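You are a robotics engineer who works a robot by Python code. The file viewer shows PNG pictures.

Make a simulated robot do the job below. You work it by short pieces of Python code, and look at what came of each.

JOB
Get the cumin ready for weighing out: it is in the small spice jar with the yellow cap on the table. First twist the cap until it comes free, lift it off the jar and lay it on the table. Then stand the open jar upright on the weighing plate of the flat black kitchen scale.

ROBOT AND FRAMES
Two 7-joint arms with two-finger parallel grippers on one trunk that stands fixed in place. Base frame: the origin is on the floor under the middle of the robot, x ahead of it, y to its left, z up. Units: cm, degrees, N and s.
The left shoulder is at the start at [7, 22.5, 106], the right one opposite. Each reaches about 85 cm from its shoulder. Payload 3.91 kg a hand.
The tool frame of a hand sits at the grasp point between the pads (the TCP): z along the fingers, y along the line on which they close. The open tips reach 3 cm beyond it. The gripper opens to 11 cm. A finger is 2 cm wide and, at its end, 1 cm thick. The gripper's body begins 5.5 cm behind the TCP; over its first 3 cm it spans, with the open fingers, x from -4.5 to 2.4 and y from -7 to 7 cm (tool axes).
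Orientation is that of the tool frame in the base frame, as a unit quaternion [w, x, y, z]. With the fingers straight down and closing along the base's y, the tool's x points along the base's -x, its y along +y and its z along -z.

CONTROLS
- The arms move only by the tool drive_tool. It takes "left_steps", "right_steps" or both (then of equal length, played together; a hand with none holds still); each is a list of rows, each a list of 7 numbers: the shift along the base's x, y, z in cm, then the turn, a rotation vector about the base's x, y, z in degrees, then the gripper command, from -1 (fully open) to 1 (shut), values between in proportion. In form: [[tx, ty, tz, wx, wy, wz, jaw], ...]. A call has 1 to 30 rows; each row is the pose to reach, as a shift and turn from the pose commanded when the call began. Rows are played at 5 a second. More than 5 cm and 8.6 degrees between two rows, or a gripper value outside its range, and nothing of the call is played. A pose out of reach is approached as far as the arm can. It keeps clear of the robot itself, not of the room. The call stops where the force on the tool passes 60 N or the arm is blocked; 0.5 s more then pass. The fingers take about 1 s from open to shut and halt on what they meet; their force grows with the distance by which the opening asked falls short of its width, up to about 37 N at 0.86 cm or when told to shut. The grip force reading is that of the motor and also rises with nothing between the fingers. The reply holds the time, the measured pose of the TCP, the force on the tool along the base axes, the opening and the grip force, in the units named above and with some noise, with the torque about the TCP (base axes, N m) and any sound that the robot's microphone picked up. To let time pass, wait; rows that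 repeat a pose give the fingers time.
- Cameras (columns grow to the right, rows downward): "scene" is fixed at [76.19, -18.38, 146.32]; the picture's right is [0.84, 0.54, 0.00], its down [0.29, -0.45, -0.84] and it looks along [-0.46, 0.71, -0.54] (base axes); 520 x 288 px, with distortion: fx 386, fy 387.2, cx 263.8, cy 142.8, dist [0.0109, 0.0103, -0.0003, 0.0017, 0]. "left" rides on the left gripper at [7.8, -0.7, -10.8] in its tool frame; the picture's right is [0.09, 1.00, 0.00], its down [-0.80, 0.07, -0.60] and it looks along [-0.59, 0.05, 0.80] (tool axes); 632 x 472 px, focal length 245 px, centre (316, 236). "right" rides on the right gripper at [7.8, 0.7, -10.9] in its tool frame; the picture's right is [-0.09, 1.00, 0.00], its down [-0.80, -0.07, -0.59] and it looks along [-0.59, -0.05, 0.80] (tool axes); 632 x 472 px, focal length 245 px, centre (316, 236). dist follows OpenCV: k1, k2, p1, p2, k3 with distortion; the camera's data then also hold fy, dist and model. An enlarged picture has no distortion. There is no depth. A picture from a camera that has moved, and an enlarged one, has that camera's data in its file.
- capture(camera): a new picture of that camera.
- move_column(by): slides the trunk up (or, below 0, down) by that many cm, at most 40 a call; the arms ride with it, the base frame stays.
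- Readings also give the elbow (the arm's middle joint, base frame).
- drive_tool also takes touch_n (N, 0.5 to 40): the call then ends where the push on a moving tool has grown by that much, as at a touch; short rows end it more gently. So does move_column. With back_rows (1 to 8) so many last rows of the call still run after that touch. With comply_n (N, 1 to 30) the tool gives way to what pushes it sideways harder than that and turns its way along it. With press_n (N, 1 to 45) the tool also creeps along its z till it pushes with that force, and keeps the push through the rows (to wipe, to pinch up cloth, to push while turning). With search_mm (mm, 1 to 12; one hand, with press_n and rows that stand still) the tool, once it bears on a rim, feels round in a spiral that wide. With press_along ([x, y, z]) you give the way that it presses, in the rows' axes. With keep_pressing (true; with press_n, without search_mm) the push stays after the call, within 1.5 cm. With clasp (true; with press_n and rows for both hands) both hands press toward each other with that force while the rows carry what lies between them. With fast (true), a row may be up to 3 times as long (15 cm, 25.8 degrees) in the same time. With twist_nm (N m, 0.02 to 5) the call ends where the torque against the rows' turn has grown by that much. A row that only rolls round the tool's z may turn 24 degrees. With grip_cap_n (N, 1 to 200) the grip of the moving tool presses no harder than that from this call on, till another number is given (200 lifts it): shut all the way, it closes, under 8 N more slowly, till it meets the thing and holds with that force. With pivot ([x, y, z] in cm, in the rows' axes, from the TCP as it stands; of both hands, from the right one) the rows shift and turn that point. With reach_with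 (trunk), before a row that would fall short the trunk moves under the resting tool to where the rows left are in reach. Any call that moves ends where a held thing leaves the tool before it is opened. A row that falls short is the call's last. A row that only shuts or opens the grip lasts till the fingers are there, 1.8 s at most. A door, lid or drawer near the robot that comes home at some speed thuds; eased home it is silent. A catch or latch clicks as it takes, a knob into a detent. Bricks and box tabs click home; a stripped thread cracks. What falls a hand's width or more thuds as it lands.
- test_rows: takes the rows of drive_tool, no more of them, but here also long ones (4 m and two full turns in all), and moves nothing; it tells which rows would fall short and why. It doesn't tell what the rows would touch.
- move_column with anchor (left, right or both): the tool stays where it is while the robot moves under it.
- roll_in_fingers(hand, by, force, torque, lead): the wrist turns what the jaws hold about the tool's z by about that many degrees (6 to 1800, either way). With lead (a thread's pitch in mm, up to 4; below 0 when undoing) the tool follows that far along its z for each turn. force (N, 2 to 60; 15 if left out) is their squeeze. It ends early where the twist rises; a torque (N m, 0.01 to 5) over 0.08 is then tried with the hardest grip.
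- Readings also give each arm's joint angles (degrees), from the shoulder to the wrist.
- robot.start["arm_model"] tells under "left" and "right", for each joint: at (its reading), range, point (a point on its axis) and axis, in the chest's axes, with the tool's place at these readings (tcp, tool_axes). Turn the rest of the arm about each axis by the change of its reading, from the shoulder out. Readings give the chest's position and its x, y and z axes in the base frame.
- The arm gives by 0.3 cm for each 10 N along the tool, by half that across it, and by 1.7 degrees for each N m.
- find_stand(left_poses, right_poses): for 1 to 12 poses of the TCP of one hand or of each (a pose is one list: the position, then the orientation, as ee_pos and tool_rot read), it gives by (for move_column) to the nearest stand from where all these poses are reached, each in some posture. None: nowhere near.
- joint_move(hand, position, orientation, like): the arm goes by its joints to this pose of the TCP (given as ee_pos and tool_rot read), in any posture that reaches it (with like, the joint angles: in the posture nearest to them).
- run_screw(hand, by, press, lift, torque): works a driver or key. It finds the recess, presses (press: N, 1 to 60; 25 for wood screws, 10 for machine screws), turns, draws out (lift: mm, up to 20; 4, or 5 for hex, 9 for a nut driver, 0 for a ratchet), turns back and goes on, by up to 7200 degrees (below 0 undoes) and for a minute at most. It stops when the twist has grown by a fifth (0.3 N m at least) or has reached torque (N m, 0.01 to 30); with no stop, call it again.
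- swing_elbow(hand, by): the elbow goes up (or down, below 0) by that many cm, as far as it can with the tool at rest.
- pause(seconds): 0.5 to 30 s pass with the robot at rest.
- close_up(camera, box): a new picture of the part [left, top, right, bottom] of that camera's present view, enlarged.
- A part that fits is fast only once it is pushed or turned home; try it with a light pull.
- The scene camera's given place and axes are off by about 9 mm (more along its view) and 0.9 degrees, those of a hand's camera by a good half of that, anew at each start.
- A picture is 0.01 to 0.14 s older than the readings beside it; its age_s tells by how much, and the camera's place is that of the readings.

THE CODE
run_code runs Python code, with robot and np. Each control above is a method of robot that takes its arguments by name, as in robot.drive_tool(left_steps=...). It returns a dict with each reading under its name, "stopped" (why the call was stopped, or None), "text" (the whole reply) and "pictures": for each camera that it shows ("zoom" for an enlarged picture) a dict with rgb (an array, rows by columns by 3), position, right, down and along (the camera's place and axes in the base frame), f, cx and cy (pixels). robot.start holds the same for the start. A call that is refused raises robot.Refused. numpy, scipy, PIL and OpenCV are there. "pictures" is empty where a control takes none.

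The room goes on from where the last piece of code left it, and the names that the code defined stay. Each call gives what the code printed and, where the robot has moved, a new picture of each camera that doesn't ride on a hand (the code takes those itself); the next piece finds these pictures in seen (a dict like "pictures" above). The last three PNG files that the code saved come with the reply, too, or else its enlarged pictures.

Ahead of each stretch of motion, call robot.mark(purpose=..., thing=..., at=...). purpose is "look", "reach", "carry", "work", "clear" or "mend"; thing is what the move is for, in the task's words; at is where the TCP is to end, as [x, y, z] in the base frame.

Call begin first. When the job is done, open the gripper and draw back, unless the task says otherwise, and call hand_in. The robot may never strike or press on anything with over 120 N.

Request:
begin()

```text
The code runs in /workdir/runs/start0.
clock: 0.0
left_ee_pos: [31.08, 44.95, 106.64]
left_tool_rot: [0.0, -0.002, 1.0, -0.001]
left_wrist_force: [0.5, 0.1, 0.8]
left_torque: [0.0, 0.0, -0.01]
left_grip_width: 10.99
left_grip_force: 0.1
left_joint angles: [17.7, 146.4, -8.9, 109.6, -83.8, 55.1, 98.8]
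left_elbow: [1.26, 39.22, 130.01]
right_ee_pos: [30.35, 5.04, 108.92]
right_tool_rot: [0.001, -0.001, 1.0, -0.001]
right_wrist_force: [-0.3, 0.2, 0.1]
right_torque: [0.03, 0.0, 0.0]
right_grip_width: 10.98
right_grip_force: 0.0
right_joint angles: [159.5, 7.7, -102.6, 103.3, -65.6, 66.0, -167.1]
right_elbow: [17.93, -24.58, 134.05]
trunk travel left (down, up): [-55.5, 38.5]
chest position: [0.27, 0.03, 106.03]
chest axes: [[1.0, 0.0004, -0.0022], [-0.0004, 1.0, -0.0018], [0.0022, 0.0018, 1.0]]
at 0 s; pictures: scene
```

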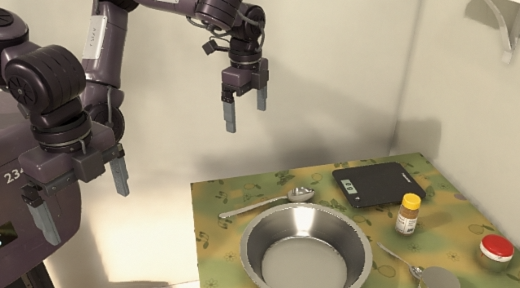

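```python
from PIL import Image
import json
print({k:v for k,v in robot.start.items() if k not in('pictures','text')})
def save(p,name,scale=1):
    im=Image.fromarray(p['rgb'])
    if scale!=1: im=im.resize((int(im.width*scale),int(im.height*scale)),Image.LANCZOS)
    im.save(name)
P={}
for c in ['scene','left','right']:
    r=robot.capture(camera=c); p=r['pictures'][c]; P[c]=p
    print(c,{k:v for k,v in p.items() if k!='rgb'})
    save(p,c+'.png',2)
```

```text
{'stopped': None, 'clock': 0.0, 'left_ee_pos': [31.08, 44.95, 106.64], 'left_tool_rot': [0.0, -0.002, 1.0, -0.001], 'left_wrist_force': [0.5, 0.1, 0.8], 'left_torque': [0.0, 0.0, -0.01], 'left_grip_width': 10.99, 'left_grip_force': 0.1, 'left_joint angles': [17.7, 146.4, -8.9, 109.6, -83.8, 55.1, 98.8], 'left_elbow': [1.26, 39.22, 130.01], 'right_ee_pos': [30.35, 5.04, 108.92], 'right_tool_rot': [0.001, -0.001, 1.0, -0.001], 'right_wrist_force': [-0.3, 0.2, 0.1], 'right_torque': [0.03, 0.0, 0.0], 'right_grip_width': 10.98, 'right_grip_force': 0.0, 'right_joint angles': [159.5, 7.7, -102.6, 103.3, -65.6, 66.0, -167.1], 'right_elbow': [17.93, -24.58, 134.05], 'trunk travel left (down, up)': [-55.5, 38.5], 'chest position': [0.27, 0.03, 106.03], 'chest axes': [[1.0, 0.0004, -0.0022], [-0.0004, 1.0, -0.0018], [0.0022, 0.0018, 1.0]], 'arm_model': {'left': {'at': [17.7, 146.42, -8.95, 109.61, -83.77, 55.15, 98.81], 'range': [[-66.0, 170.0], [-23.0, 147.0], [-147.0, 147.0], [2.0, 144.0], [-84.0, 84.0], [-115.0, 115.0], [-172.0, 172.0]], 'point': [[6.76, 15.31, 0.06], [6.76, 22.31, 0.07], [4.47, 27.27, 7.22], [1.05, 39.12, 24.34], [29.61, 38.43, 24.31], [30.56, 44.53, 20.04], [30.58, 44.54, 14.54]], 'axis': [[0.0, -1.0, -0.0018], [0.952, -0.0005, 0.3061], [0.255, -0.5517, -0.7941], [0.0192, 0.824, -0.5663], [-0.0843,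 -0.563, -0.8221], [-0.9883, 0.1525, -0.0032], [-0.0035, -0.0022, 1.0]], 'slides': [False, False, False, False, False, False, False], 'tcp': [30.63, 44.57, 1.04], 'tool_axes': [[-1.0, -0.0006, -0.0035], [-0.0007, 1.0, 0.0022], [0.0035, 0.0022, -1.0]]}, 'right': {'at': [159.47, 7.72, -102.56, 103.27, -65.57, 65.96, -167.05], 'range': [[-66.0, 170.0], [-23.0, 147.0], [-147.0, 147.0], [2.0, 144.0], [-84.0, 84.0], [-115.0, 115.0], [-172.0, 172.0]], 'point': [[6.77, -15.69, 0.01], [6.77, -22.69, -0.01], [9.87, -23.91, 8.35], [17.63, -24.84, 27.95], [23.08, 3.06, 25.06], [29.76, 4.61, 22.03], [29.78, 4.62, 16.53]], 'axis': [[0.0, -1.0, -0.0018], [0.9373, 0.0006, -0.3486], [0.3454, -0.1359, 0.9286], [-0.9047, 0.2149, 0.368], [0.3935, 0.0897, 0.915], [-0.2252, 0.9743, 0.0013], [0.0038, 0.0022, -1.0]], 'slides': [False, False, False, False, False, False, False], 'tcp': [29.83, 4.65, 3.03], 'tool_axes': [[-1.0, -0.0011, -0.0038], [-0.0012, 1.0, 0.0022], [0.0038, 0.0022, -1.0]]}}}
scene {'position': array([ 76.19, -18.38, 146.32]), 'right': array([0.8401, 0.5424, 0.    ]), 'down': array([ 0.292 , -0.4522, -0.8428]), 'along': array([-0.4571,  0.708 , -0.5383]), 'f': 386.0, 'cx': 263.8, 'cy': 142.8, 'fy': 387.2, 'dist': array([ 0.0109,  0.0103, -0.0003,  0.0017,  0.    ]), 'model': 'radial', 'age_s': 0.106}
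left {'position': array([ 23.35,  44.09, 117.65]), 'right': array([-8.90e-02,  9.96e-01, -7.00e-04]), 'down': array([0.8012, 0.072 , 0.594 ]), 'along': array([ 0.5917,  0.0524, -0.8044]), 'f': 245.0, 'cx': 316.0, 'cy': 236.0, 'age_s': 0.104}
right {'position': array([ 22.49,   5.67, 119.67]), 'right': array([ 0.0874,  0.9962, -0.0017]), 'down': array([ 0.8014, -0.0693,  0.5942]), 'along': array([ 0.5917, -0.0534, -0.8043]), 'f': 245.0, 'cx': 316.0, 'cy': 236.0, 'age_s': 0.086}
at 0 s; pictures: scene.png, left.png, right.png
```

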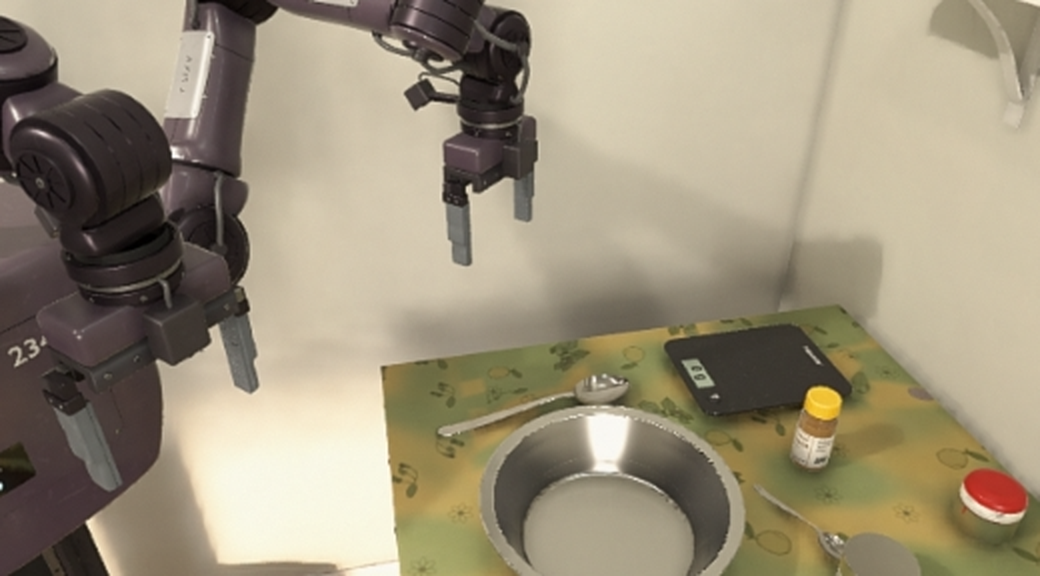

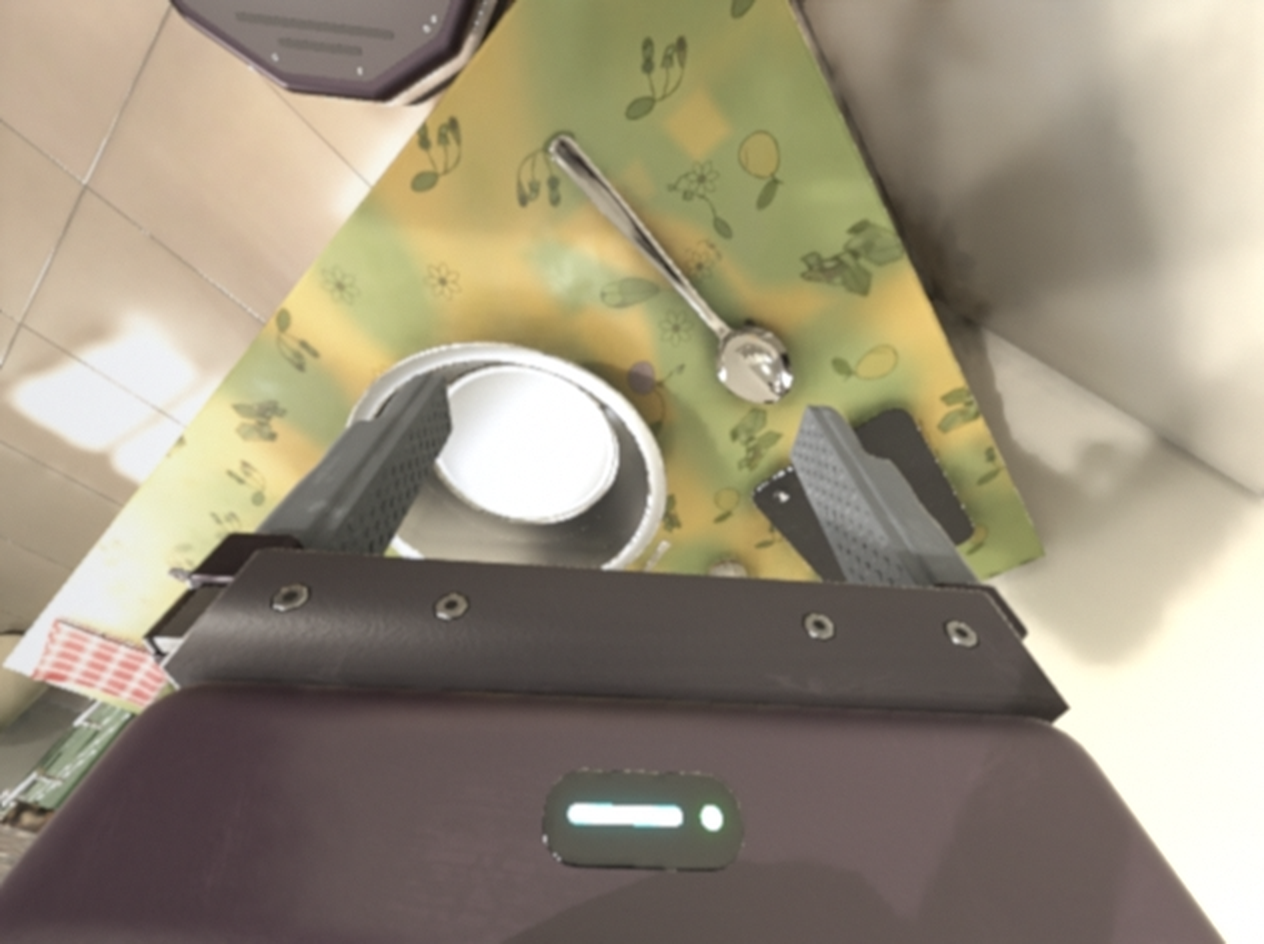

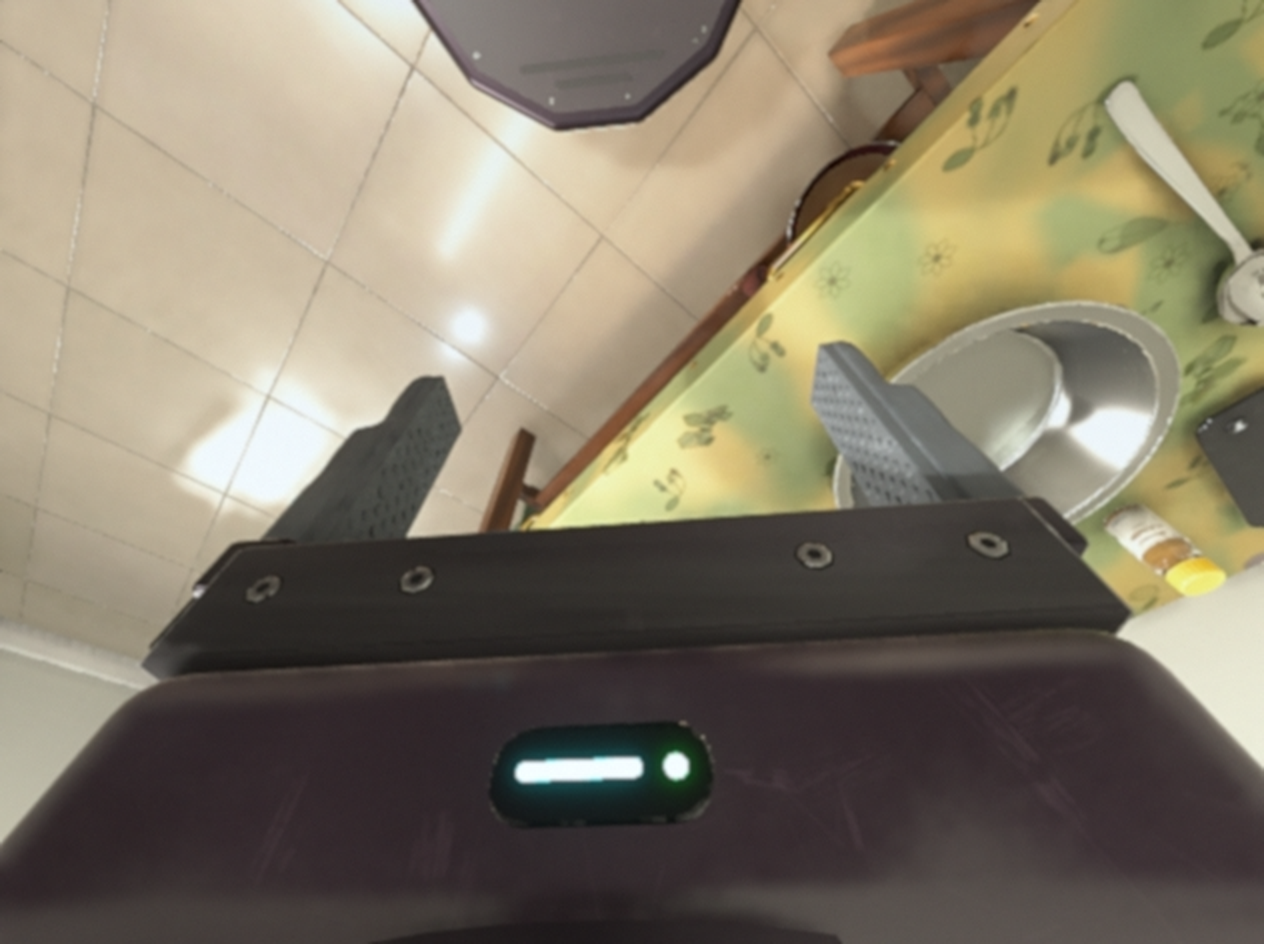

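```python
import cv2
from scipy.spatial.transform import Rotation as R
def ray(p,u,v):
    if 'dist' in p and p.get('dist') is not None:
        K=np.array([[p['f'],0,p['cx']],[0,p.get('fy',p['f']),p['cy']],[0,0,1]])
        x,y=cv2.undistortPoints(np.array([[[u,v]]],float),K,np.array(p['dist']))[0,0]
    else:
        x=(u-p['cx'])/p['f']; y=(v-p['cy'])/p.get('fy',p['f'])
    d=np.array(p['along'])+x*np.array(p['right'])+y*np.array(p['down'])
    return np.array(p['position'],float),d/np.linalg.norm(d)
def tri(*rays):
    A=np.zeros((3,3));b=np.zeros(3)
    for o,d in rays:
        M=np.eye(3)-np.outer(d,d);A+=M;b+=M@o
    X=np.linalg.solve(A,b)
    return X.round(2),[round(float(np.linalg.norm(np.cross(X-o,d))),2) for o,d in rays]
def onz(p,u,v,z):
    o,d=ray(p,u,v); return (o+d*(z-o[2])/d[2]).round(2)
def proj(p,X):
    d=np.array(X,float)-p['position']; z=d@p['along']
    x=d@p['right']/z;y=d@p['down']/z
    if p.get('dist') is not None:
        k1,k2,p1,p2,k3=p['dist'];r2=x*x+y*y;s=1+k1*r2+k2*r2*r2
        x,y=x*s+2*p1*x*y+p2*(r2+2*x*x),y*s+p1*(r2+2*y*y)+2*p2*x*y
    return np.array([p['cx']+p['f']*x,p['cy']+p.get('fy',p['f'])*y]).T
S,L,Rr=P['scene'],P['left'],P['right']
print('spoon end',tri(ray(S,441/2,432/2),ray(L,556/2,140/2),ray(Rr,1118/2,86/2)))
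print('flower',tri(ray(S,404/2,513/2),ray(L,340/2,285/2),ray(Rr,833/2,279/2)))
print('flower2',tri(ray(L,442/2,280/2),ray(Rr,936/2,258/2)))
print('flower1',tri(ray(L,340/2,285/2),ray(Rr,833/2,279/2)))
print('cap',tri(ray(S,823/2,400/2),ray(Rr,1196/2,576/2)))
print('scale button',tri(ray(S,715/2,397/2),ray(L,782/2,496/2),ray(Rr,1239/2,426/2)))
print('corner',tri(ray(S,838/2,305/2),ray(L,1044/2,553/2)))
Z=[]
for c,b in [('scene',[320,140,460,250]),('scene',[360,190,520,288]),('right',[520,180,632,320])]:
    r=robot.close_up(camera=c,box=b); p=r['pictures']['zoom']; Z.append(p); print(p['rgb'].shape,{k:v for k,v in p.items() if k!='rgb'})
    save(p,'z%d.png'%len(Z),2)
```

```text
spoon end (array([25.04, 39.18, 75.46]), [0.64, 0.62, 1.13])
flower (array([34.8 , 22.03, 79.83]), [1.29, 1.53, 1.6])
flower2 (array([35.07, 29.82, 76.64]), [0.6, 0.6])
flower1 (array([36.1 , 21.59, 76.69]), [0.68, 0.68])
cap (array([67.32, 61.57, 84.16]), [0.22, 0.22])
scale button (array([53.71, 62.86, 77.69]), [0.53, 0.67, 1.0])
corner (array([61.85, 97.51, 75.57]), [0.16, 0.16])
(289, 520, 3) {'position': array([ 76.19, -18.38, 146.32]), 'right': array([0.8401, 0.5424, 0.    ]), 'down': array([ 0.292 , -0.4522, -0.8428]), 'along': array([-0.4571,  0.708 , -0.5383]), 'f': 1018.3, 'cx': -71.2, 'cy': 7.2, 'age_s': 0.106}
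(289, 520, 3) {'position': array([ 76.19, -18.38, 146.32]), 'right': array([0.8401, 0.5424, 0.    ]), 'down': array([ 0.292 , -0.4522, -0.8428]), 'along': array([-0.4571,  0.708 , -0.5383]), 'f': 1141.9, 'cx': -256.9, 'cy': -138.2, 'age_s': 0.106}
(472, 632, 3) {'position': array([ 22.49,   5.67, 119.67]), 'right': array([ 0.0874,  0.9962, -0.0017]), 'down': array([ 0.8014, -0.0693,  0.5942]), 'along': array([ 0.5917, -0.0534, -0.8043]), 'f': 826.0, 'cx': -433.4, 'cy': 188.8, 'age_s': 0.086}
at 0 s; pictures: z1.png, z2.png, z3.png
```

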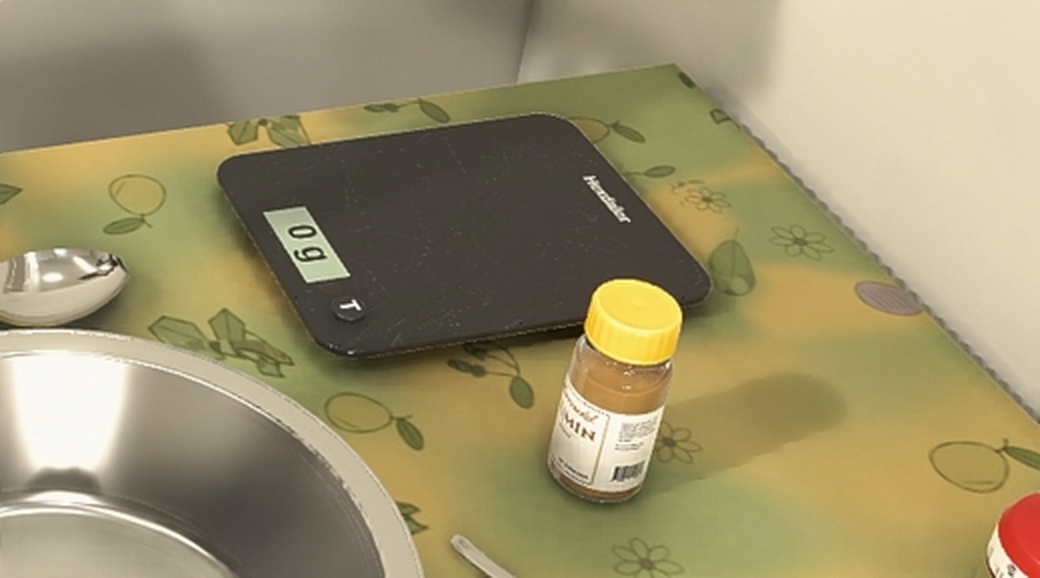

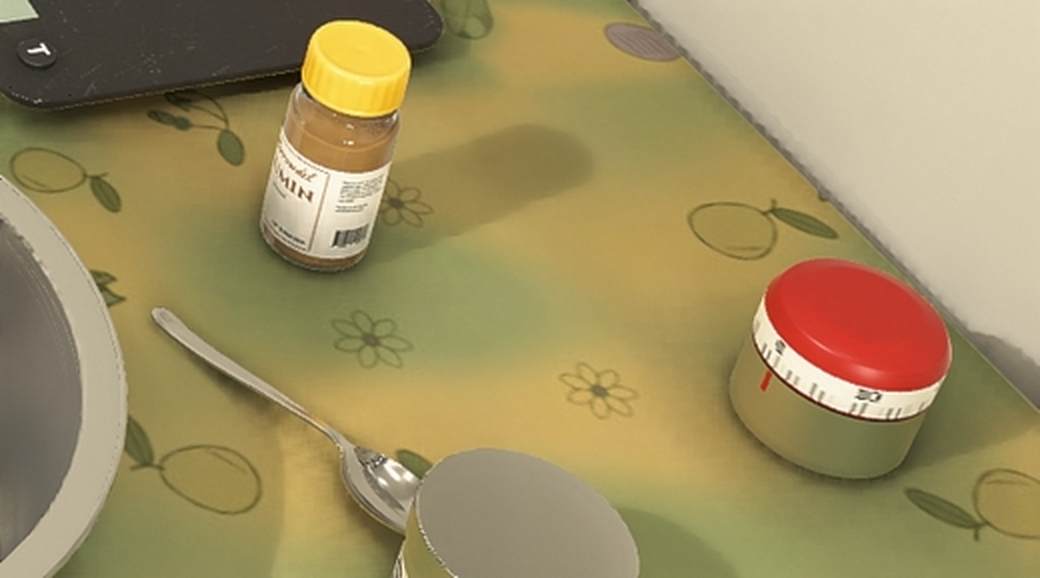

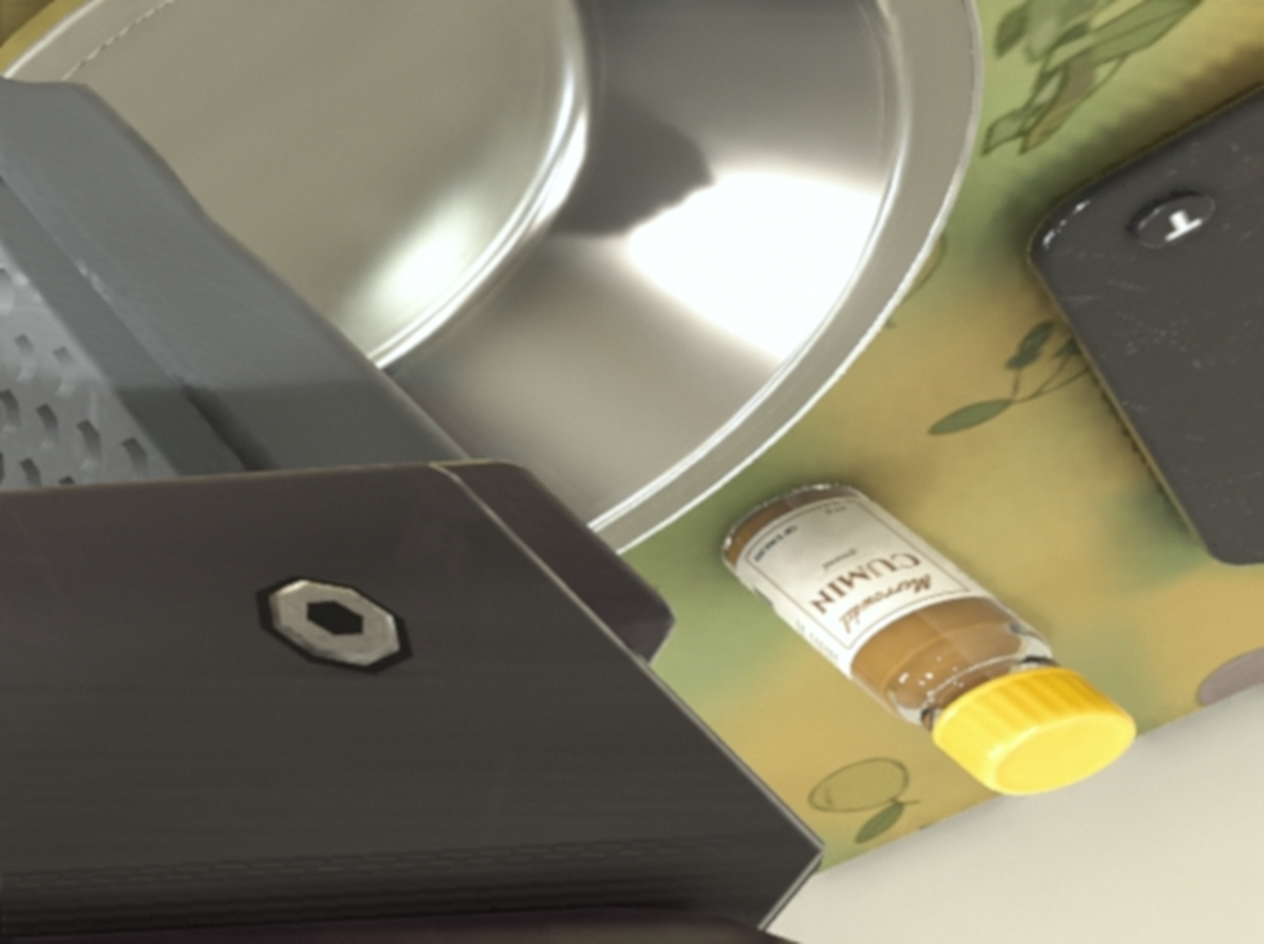

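```python
def ortho(p,z,xr=(5,105),yr=(-10,105),s=8,grid=True):
    xs=np.arange(xr[1],xr[0],-1/s); ys=np.arange(yr[1],yr[0],-1/s)
    Y,X=np.meshgrid(ys,xs)
    pts=np.stack([X,Y,np.full_like(X,z)],-1).reshape(-1,3)
    uv=proj(p,pts).reshape(X.shape+(2,)).astype(np.float32)
    bad=((pts-p['position'])@p['along']<1).reshape(X.shape); uv[bad]=-10
    im=cv2.remap(p['rgb'],uv[...,0],uv[...,1],cv2.INTER_CUBIC)
    if grid:
        for x in range(int(np.ceil(xr[0]/10)*10),xr[1],10):
            r=int((xr[1]-x)*s); cv2.line(im,(0,r),(im.shape[1],r),(0,0,255),1); cv2.putText(im,'x%d'%x,(2,r-2),0,0.45,(255,0,0),1)
        for y in range(int(np.ceil(yr[0]/10)*10),yr[1],10):
            c=int((yr[1]-y)*s); cv2.line(im,(c,0),(c,im.shape[0]),(0,0,255),1); cv2.putText(im,'y%d'%y,(c+2,12),0,0.45,(255,0,0),1)
    return im
for n,p in P.items(): Image.fromarray(ortho(p,75.5)).save('o_%s.png'%n)
```

```text
at 0 s; pictures: o_scene.png, o_left.png, o_right.png
```

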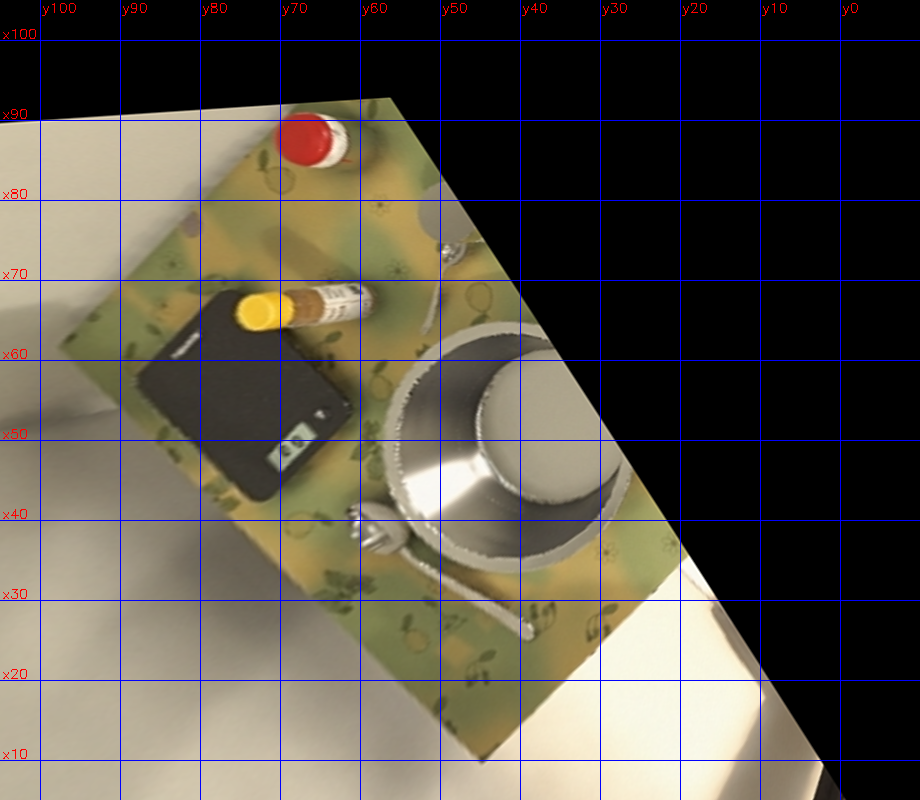

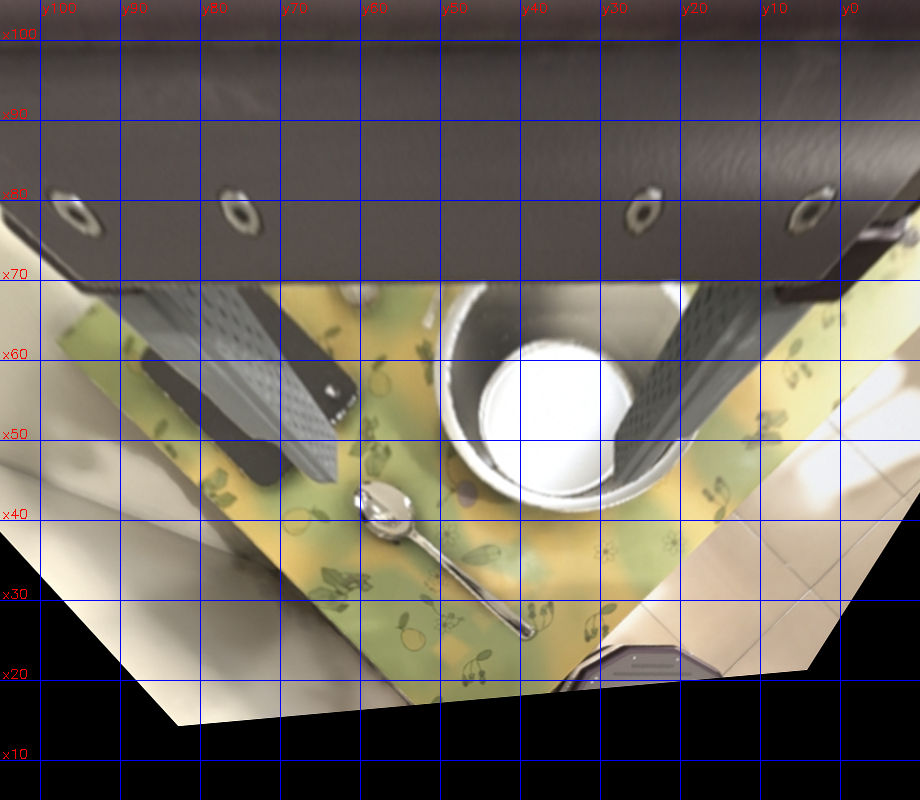

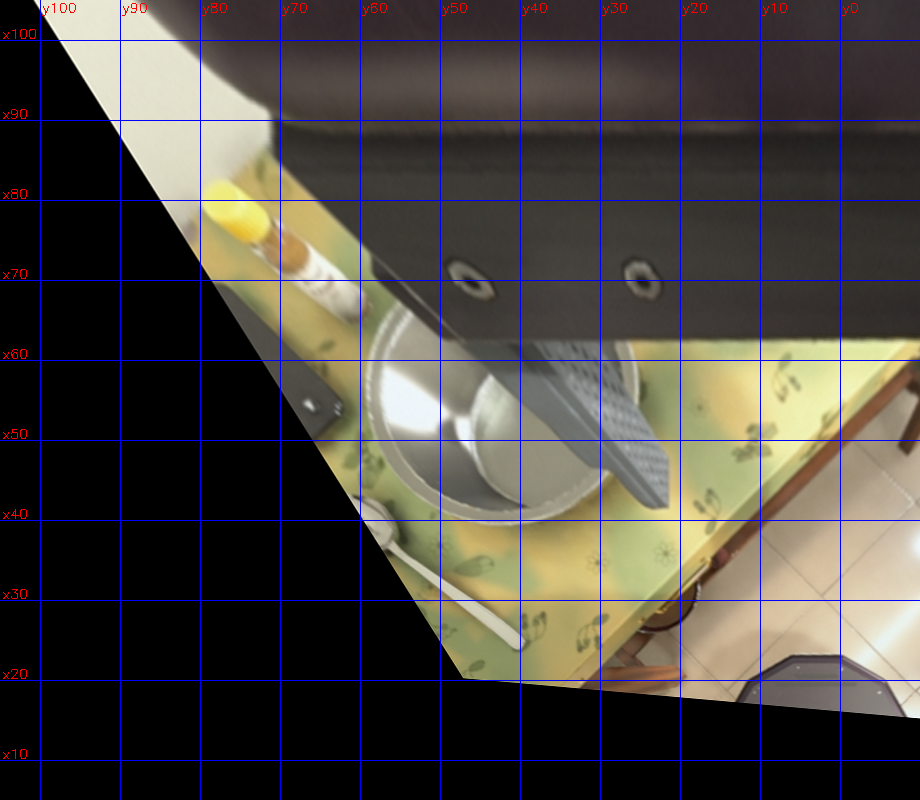

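```python
H=[]
for c,b in [('scene',[180,0,300,140]),('scene',[0,100,160,260]),('scene',[385,188,433,240])]:
    r=robot.close_up(camera=c,box=b); p=r['pictures']['zoom']; H.append(p); print({k:p[k] for k in('f','cx','cy')})
    save(p,'h%d.png'%len(H),2.5)
AM=robot.start['arm_model']
def fk(hand,q,chest=np.array([0.27,0.03,106.03])):
    m=AM[hand]; Rm=np.eye(3); t=np.zeros(3); pts=[]
    for i in range(7):
        a=np.array(m['axis'][i]);a/=np.linalg.norm(a); p=np.array(m['point'][i])
        pts.append(Rm@p+t)
        Ri=R.from_rotvec(a*np.radians(q[i]-m['at'][i])).as_matrix()
        t=t+Rm@(p-Ri@p); Rm=Rm@Ri
    return Rm@np.array(m['tcp'])+t+chest, Rm@np.array(m['tool_axes']).T, np.array(pts)+chest
from scipy.optimize import least_squares
def ik(hand,pos,Rt,q0,chest=np.array([0.27,0.03,106.03]),w=0.002):
    rg=np.array(AM[hand]['range'])
    q0=np.clip(q0,rg[:,0]+.1,rg[:,1]-.1)
    def f(q):
        p,Rm,_=fk(hand,q,chest)
        return np.r_[p-pos,np.degrees(R.from_matrix(Rm@Rt.T).as_rotvec())*0.5,w*(q-q0)]
    s=least_squares(f,q0,bounds=(rg[:,0],rg[:,1]),max_nfev=60)
    return s.x,np.linalg.norm(s.fun[:6])
def q2R(q): return R.from_quat([q[1],q[2],q[3],q[0]]).as_matrix()
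def R2q(M):
    x,y,z,w=R.from_matrix(M).as_quat(); return [float(w),float(x),float(y),float(z)]
def side(head,tilt,up=True):
    h,t=np.radians([head,tilt]); z=np.array([np.cos(h)*np.cos(t),np.sin(h)*np.cos(t),-np.sin(t)])
    x=np.array([np.cos(h)*np.sin(t),np.sin(h)*np.sin(t),np.cos(t)])*(1 if up else -1)
    return np.stack([x,np.cross(z,x),z],1)
def down(yaw): return R.from_euler('z',yaw,degrees=True).as_matrix()@np.diag([-1.,1,-1])
rng=np.random.default_rng(0)
rg=np.array(AM['left']['range'])
for up in (True,False):
  for head,tilt in [(30,15),(20,15)]:
    print(up,head,tilt,robot.find_stand(left_poses=[[66.5,60.2,80.5]+R2q(side(head,tilt,up))])['text'])
    for k in range(6):
        q,e=ik('left',np.array([66.5,60.2,80.5]),side(head,tilt,up),rng.uniform(rg[:,0],rg[:,1]))
        if e<.3: print('   ',q.round(0),fk('left',q)[2][3].round(0))
```

```text
{'f': 800.5, 'cx': 309.3, 'cy': 294.5}
{'f': 699.8, 'cx': 476.7, 'cy': 77.2}
{'f': 2156.6, 'cx': -547.5, 'cy': -250.9}
True 30 15 by: -10.0
    [  22.   20.   25.   71.   -3.  -25. -172.] [19. 33. 81.]
    [ 28.  11.  37.  71.  -6. -26. 172.] [22. 29. 81.]
    [  31.   64.  -44.   71.    8.  -28. -103.] [16. 49. 95.]
    [  17.   38.    3.   71.    2.  -25. -144.] [16. 41. 84.]
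True 20 15 by: -20.0
    [  16.   49.   -3.   69.   -7.  -15. -131.] [14. 45. 88.]
    [ 68.  72. -98.  69.  13. -17. -81.] [ 17.  50. 102.]
    [ 43.  70. -63.  69.   8. -15. -93.] [16. 50. 98.]
    [  18.   33.   17.   69.  -15.  -18. -153.] [17. 39. 83.]
    [ 55.  72. -81.  69.  11. -16. -87.] [ 17.  50. 100.]
False 30 15 by: -10.0
    [ 21.  55. -22.  71.   6. -26.  63.] [15. 47. 90.]
    [ 27.  13.  34.  71.  -5. -26.  -4.] [22. 30. 81.]
False 20 15 by: -20.0
    [  96.   66. -141.   68.   18.  -21.  116.] [ 20.  49. 106.]
    [  98.   13.  137.   69.   14.  -46. -150.] [ 36.  30. 109.]
    [ 38.   5.  59.  68. -24. -33. -27.] [26. 27. 84.]
at 0 s; pictures: scene, h1.png, h2.png, h3.png
```

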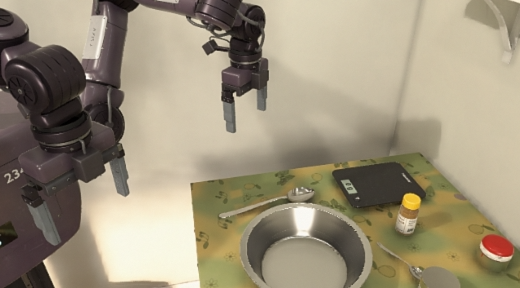

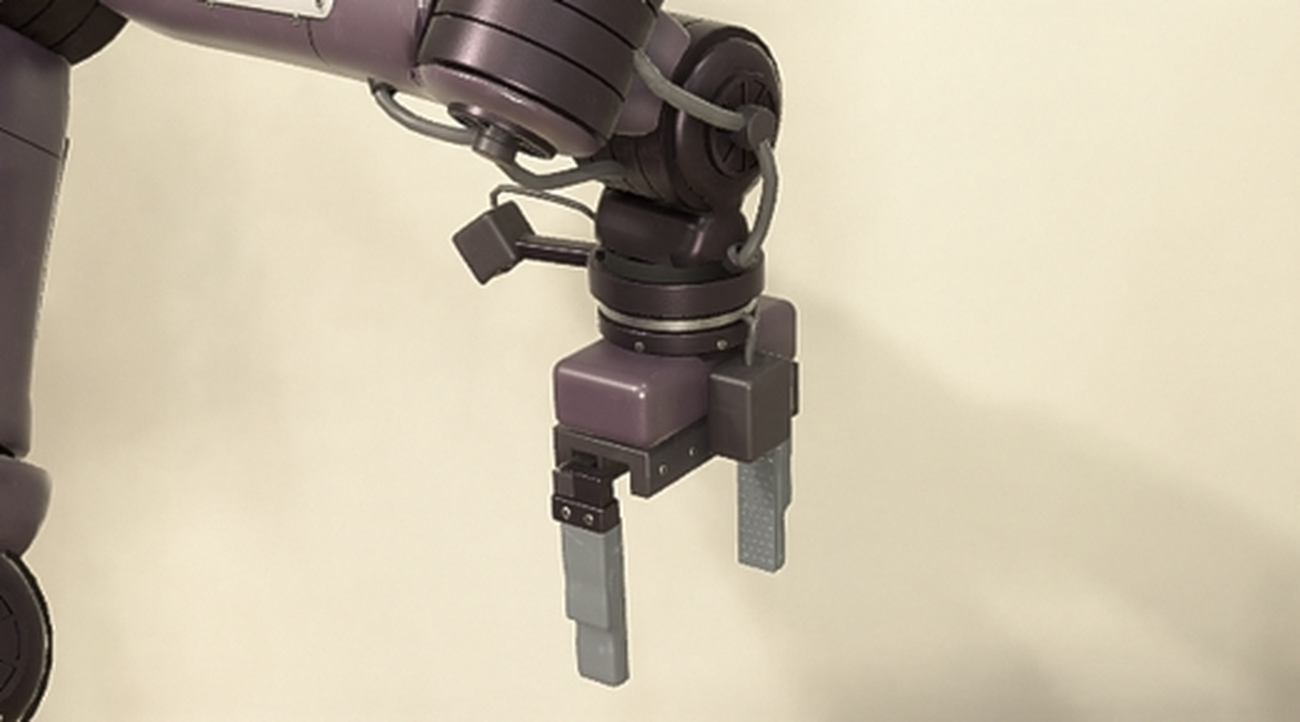

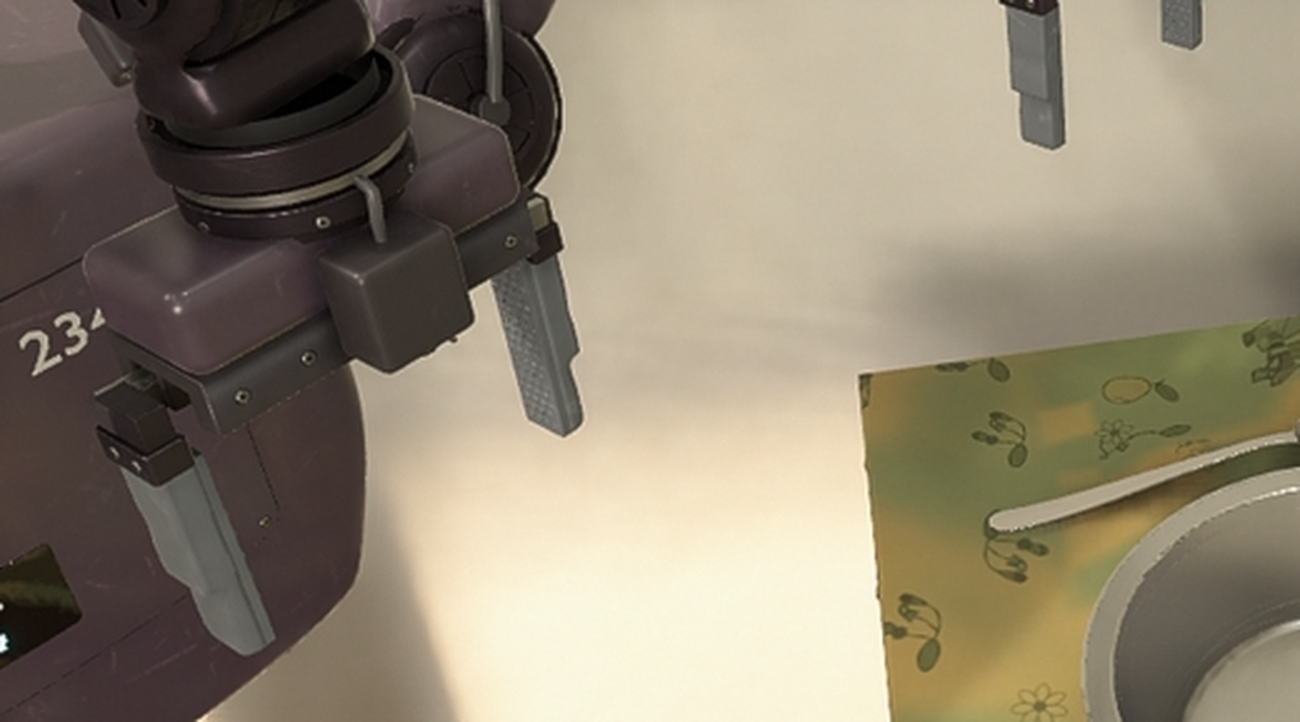

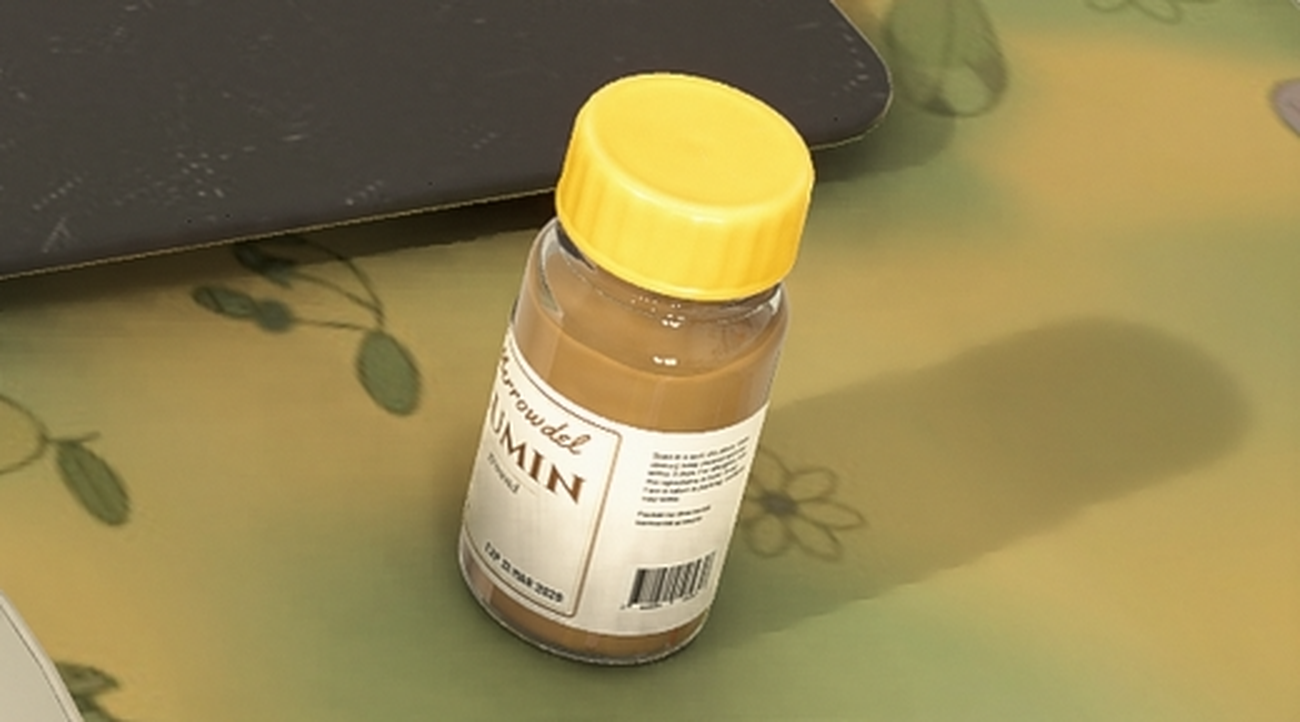

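```python
def vert(p,u,v):
    o,d=ray(p,u,v); d=d.copy(); d[2]=0;o=o.copy();o[2]=0; return o,d/np.linalg.norm(d)
print('wall corner',tri(vert(S,815/2,150/2),vert(L,1200/2,458/2)))
def capmask(p):
    hsv=cv2.cvtColor(p['rgb'],cv2.COLOR_RGB2HSV)
    m=((hsv[...,0]>18)&(hsv[...,0]<35)&(hsv[...,1]>125)&(hsv[...,2]>200)).astype(np.uint8)
    n,l,st,_=cv2.connectedComponentsWithStats(m); return l==1+np.argmax(st[1:,4])
def circ(c,r,n=90,ax=None):
    a=np.linspace(0,2*np.pi,n); 
    return np.array(c)+r*np.stack([np.cos(a),np.sin(a),0*a],1)
def overlay(p,curves,name,s=2.5):
    im=cv2.resize(p['rgb'],None,fx=s,fy=s,interpolation=cv2.INTER_CUBIC)
    for c in curves:
        uv=(proj(p,c))*s
        cv2.polylines(im,[(uv*16).astype(np.int32)],False,(255,0,255),1,cv2.LINE_AA,4)
    Image.fromarray(im).save(name)
h=H[2]
b=onz(h,585/2.5,577/2.5,75.5); print('base',b)
for z in (84,84.5,85,85.5): print(onz(h,692/2.5,143/2.5,z))
overlay(h,[circ([b[0],b[1],z],r) for z,r in[(75.5,2.15),(82.2,2.15),(83.3,2.1),(85.1,2.1)]],'a.png')
print('scale corners',[onz(Z[0],u/2,v/2,77.5) for u,v in[(207,160),(563,110),(723,302),(328,358)]],'button',onz(Z[0],348/2,306/2,77.6))
def prof(n,a=0.2):
    t=(np.arange(n)+.5)/n; v=np.minimum(1,np.minimum(t,1-t)/a+0.08); s=np.cumsum(v); return s/s[-1]
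def jaw(w): return float(np.clip(1-2*w/11,-1,1))
def mkrows(p0,R0,poses):
    return [[*map(float,np.array(p)-p0),*map(float,np.degrees(R.from_matrix(M@R0.T).as_rotvec())),float(j)] for p,M,j in poses]
def swingtwist(R0,R1,s,extra=0):
    z0,z1=R0[:,2],R1[:,2]; ax=np.cross(z0,z1); n=np.linalg.norm(ax)
    sw=ax/n*np.arctan2(n,z0@z1) if n>1e-9 else np.zeros(3)
    tw=R.from_matrix((R.from_rotvec(sw).as_matrix()@R0).T@R1).as_rotvec()[2]+np.radians(extra)
    return R.from_rotvec(sw*s).as_matrix()@R0@R.from_rotvec([0,0,tw*s]).as_matrix(),np.degrees(tw)
def bez(pts,s):
    pts=[np.array(p,float) for p in pts]
    while len(pts)>1: pts=[a*(1-s)+b*s for a,b in zip(pts,pts[1:])]
    return pts[0]
st=robot.start
pL=np.array(st['left_ee_pos']);RL=q2R(st['left_tool_rot'])
Rg=side(17,17); jar=np.array([67.3,60.5,80.0])
pre=jar-10*Rg[:,2]+[0,0,2.5]
print(pre,swingtwist(RL,Rg,1)[1])
poses=[(bez([pL,[47,53,97],pre],s),swingtwist(RL,Rg,s,-360)[0],-1) for s in prof(30,0.17)]
rows=mkrows(pL,RL,poses)
print(robot.test_rows(left_steps=rows)['text'])
q=np.array(st['left_joint angles'])
for i,(p,M,j) in enumerate(poses):
    q,e=ik('left',p,M,q)
    if i%3==2: print(q.round(0),round(e,2),fk('left',q)[2][3:6].round(0).tolist())
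```

```text
wall corner (array([ 50.02, 113.11,   0.  ]), [0.0, 0.0])
base [67.67 59.95 75.5 ]
[67.27 62.11 84.  ]
[67.34 61.46 84.5 ]
[67.41 60.81 85.  ]
[67.48 60.17 85.5 ]
scale corners [array([42.61, 70.01, 77.5 ]), array([58.04, 85.78, 77.5 ]), array([70.02, 73.19, 77.5 ]), array([54.57, 58.18, 77.5 ])] button [53.98 62.32 77.6 ]
[58.15481214 57.70403548 85.42371705] 163.3103377286752
left hand would fall short: row 12, 13, 14, 15, 16, 17, 18, 19, 20, 21, 22, 23, 24, 25, 26 (row 12: joint 5, 7 at its end (1 is at the shoulder); short by 1.4 cm and 8.0 degrees; another posture of the arm reaches the last pose; with reach_with the robot looks for a place from which the rows are in reach)
[ 18. 142.  -9. 109. -82.  50. 110.] 0.0 [[2.0, 41.0, 129.0], [30.0, 40.0, 129.0], [31.0, 45.0, 125.0]]
[ 21. 134.  -9. 110. -77.  39. 136.] 0.0 [[2.0, 44.0, 126.0], [30.0, 41.0, 128.0], [32.0, 46.0, 122.0]]
[ 24. 126. -12. 111. -73.  26. 161.] 0.0 [[2.0, 47.0, 123.0], [30.0, 43.0, 125.0], [33.0, 47.0, 119.0]]
[ 47. 103. -24. 106. -84.   5. 172.] 2.32 [[4.0, 52.0, 112.0], [30.0, 49.0, 122.0], [34.0, 50.0, 116.0]]
[ 164.  111. -129.  102.  -84.  -19.  172.] 6.57 [[6.0, 51.0, 97.0], [29.0, 55.0, 114.0], [34.0, 53.0, 108.0]]
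[ 170.  135. -131.  110.  -68.  -36.  172.] 8.11 [[5.0, 45.0, 86.0], [26.0, 54.0, 103.0], [33.0, 51.0, 100.0]]
[ 170.  147. -140.  112.  -40.  -44.  172.] 8.1 [[4.0, 40.0, 82.0], [28.0, 50.0, 95.0], [35.0, 48.0, 96.0]]
[ 170.  147. -147.  106.  -19.  -37.  172.] 11.15 [[4.0, 40.0, 82.0], [30.0, 49.0, 91.0], [37.0, 49.0, 92.0]]
[ 170.  147. -147.   98.  -14.  -23.  172.] 18.84 [[4.0, 40.0, 82.0], [30.0, 51.0, 88.0], [37.0, 53.0, 89.0]]
[ 170.  147. -147.   94.  -15.  -15.  172.] 22.62 [[4.0, 40.0, 82.0], [30.0, 53.0, 86.0], [37.0, 54.0, 86.0]]
at 0 s; pictures: scene, a.png
```

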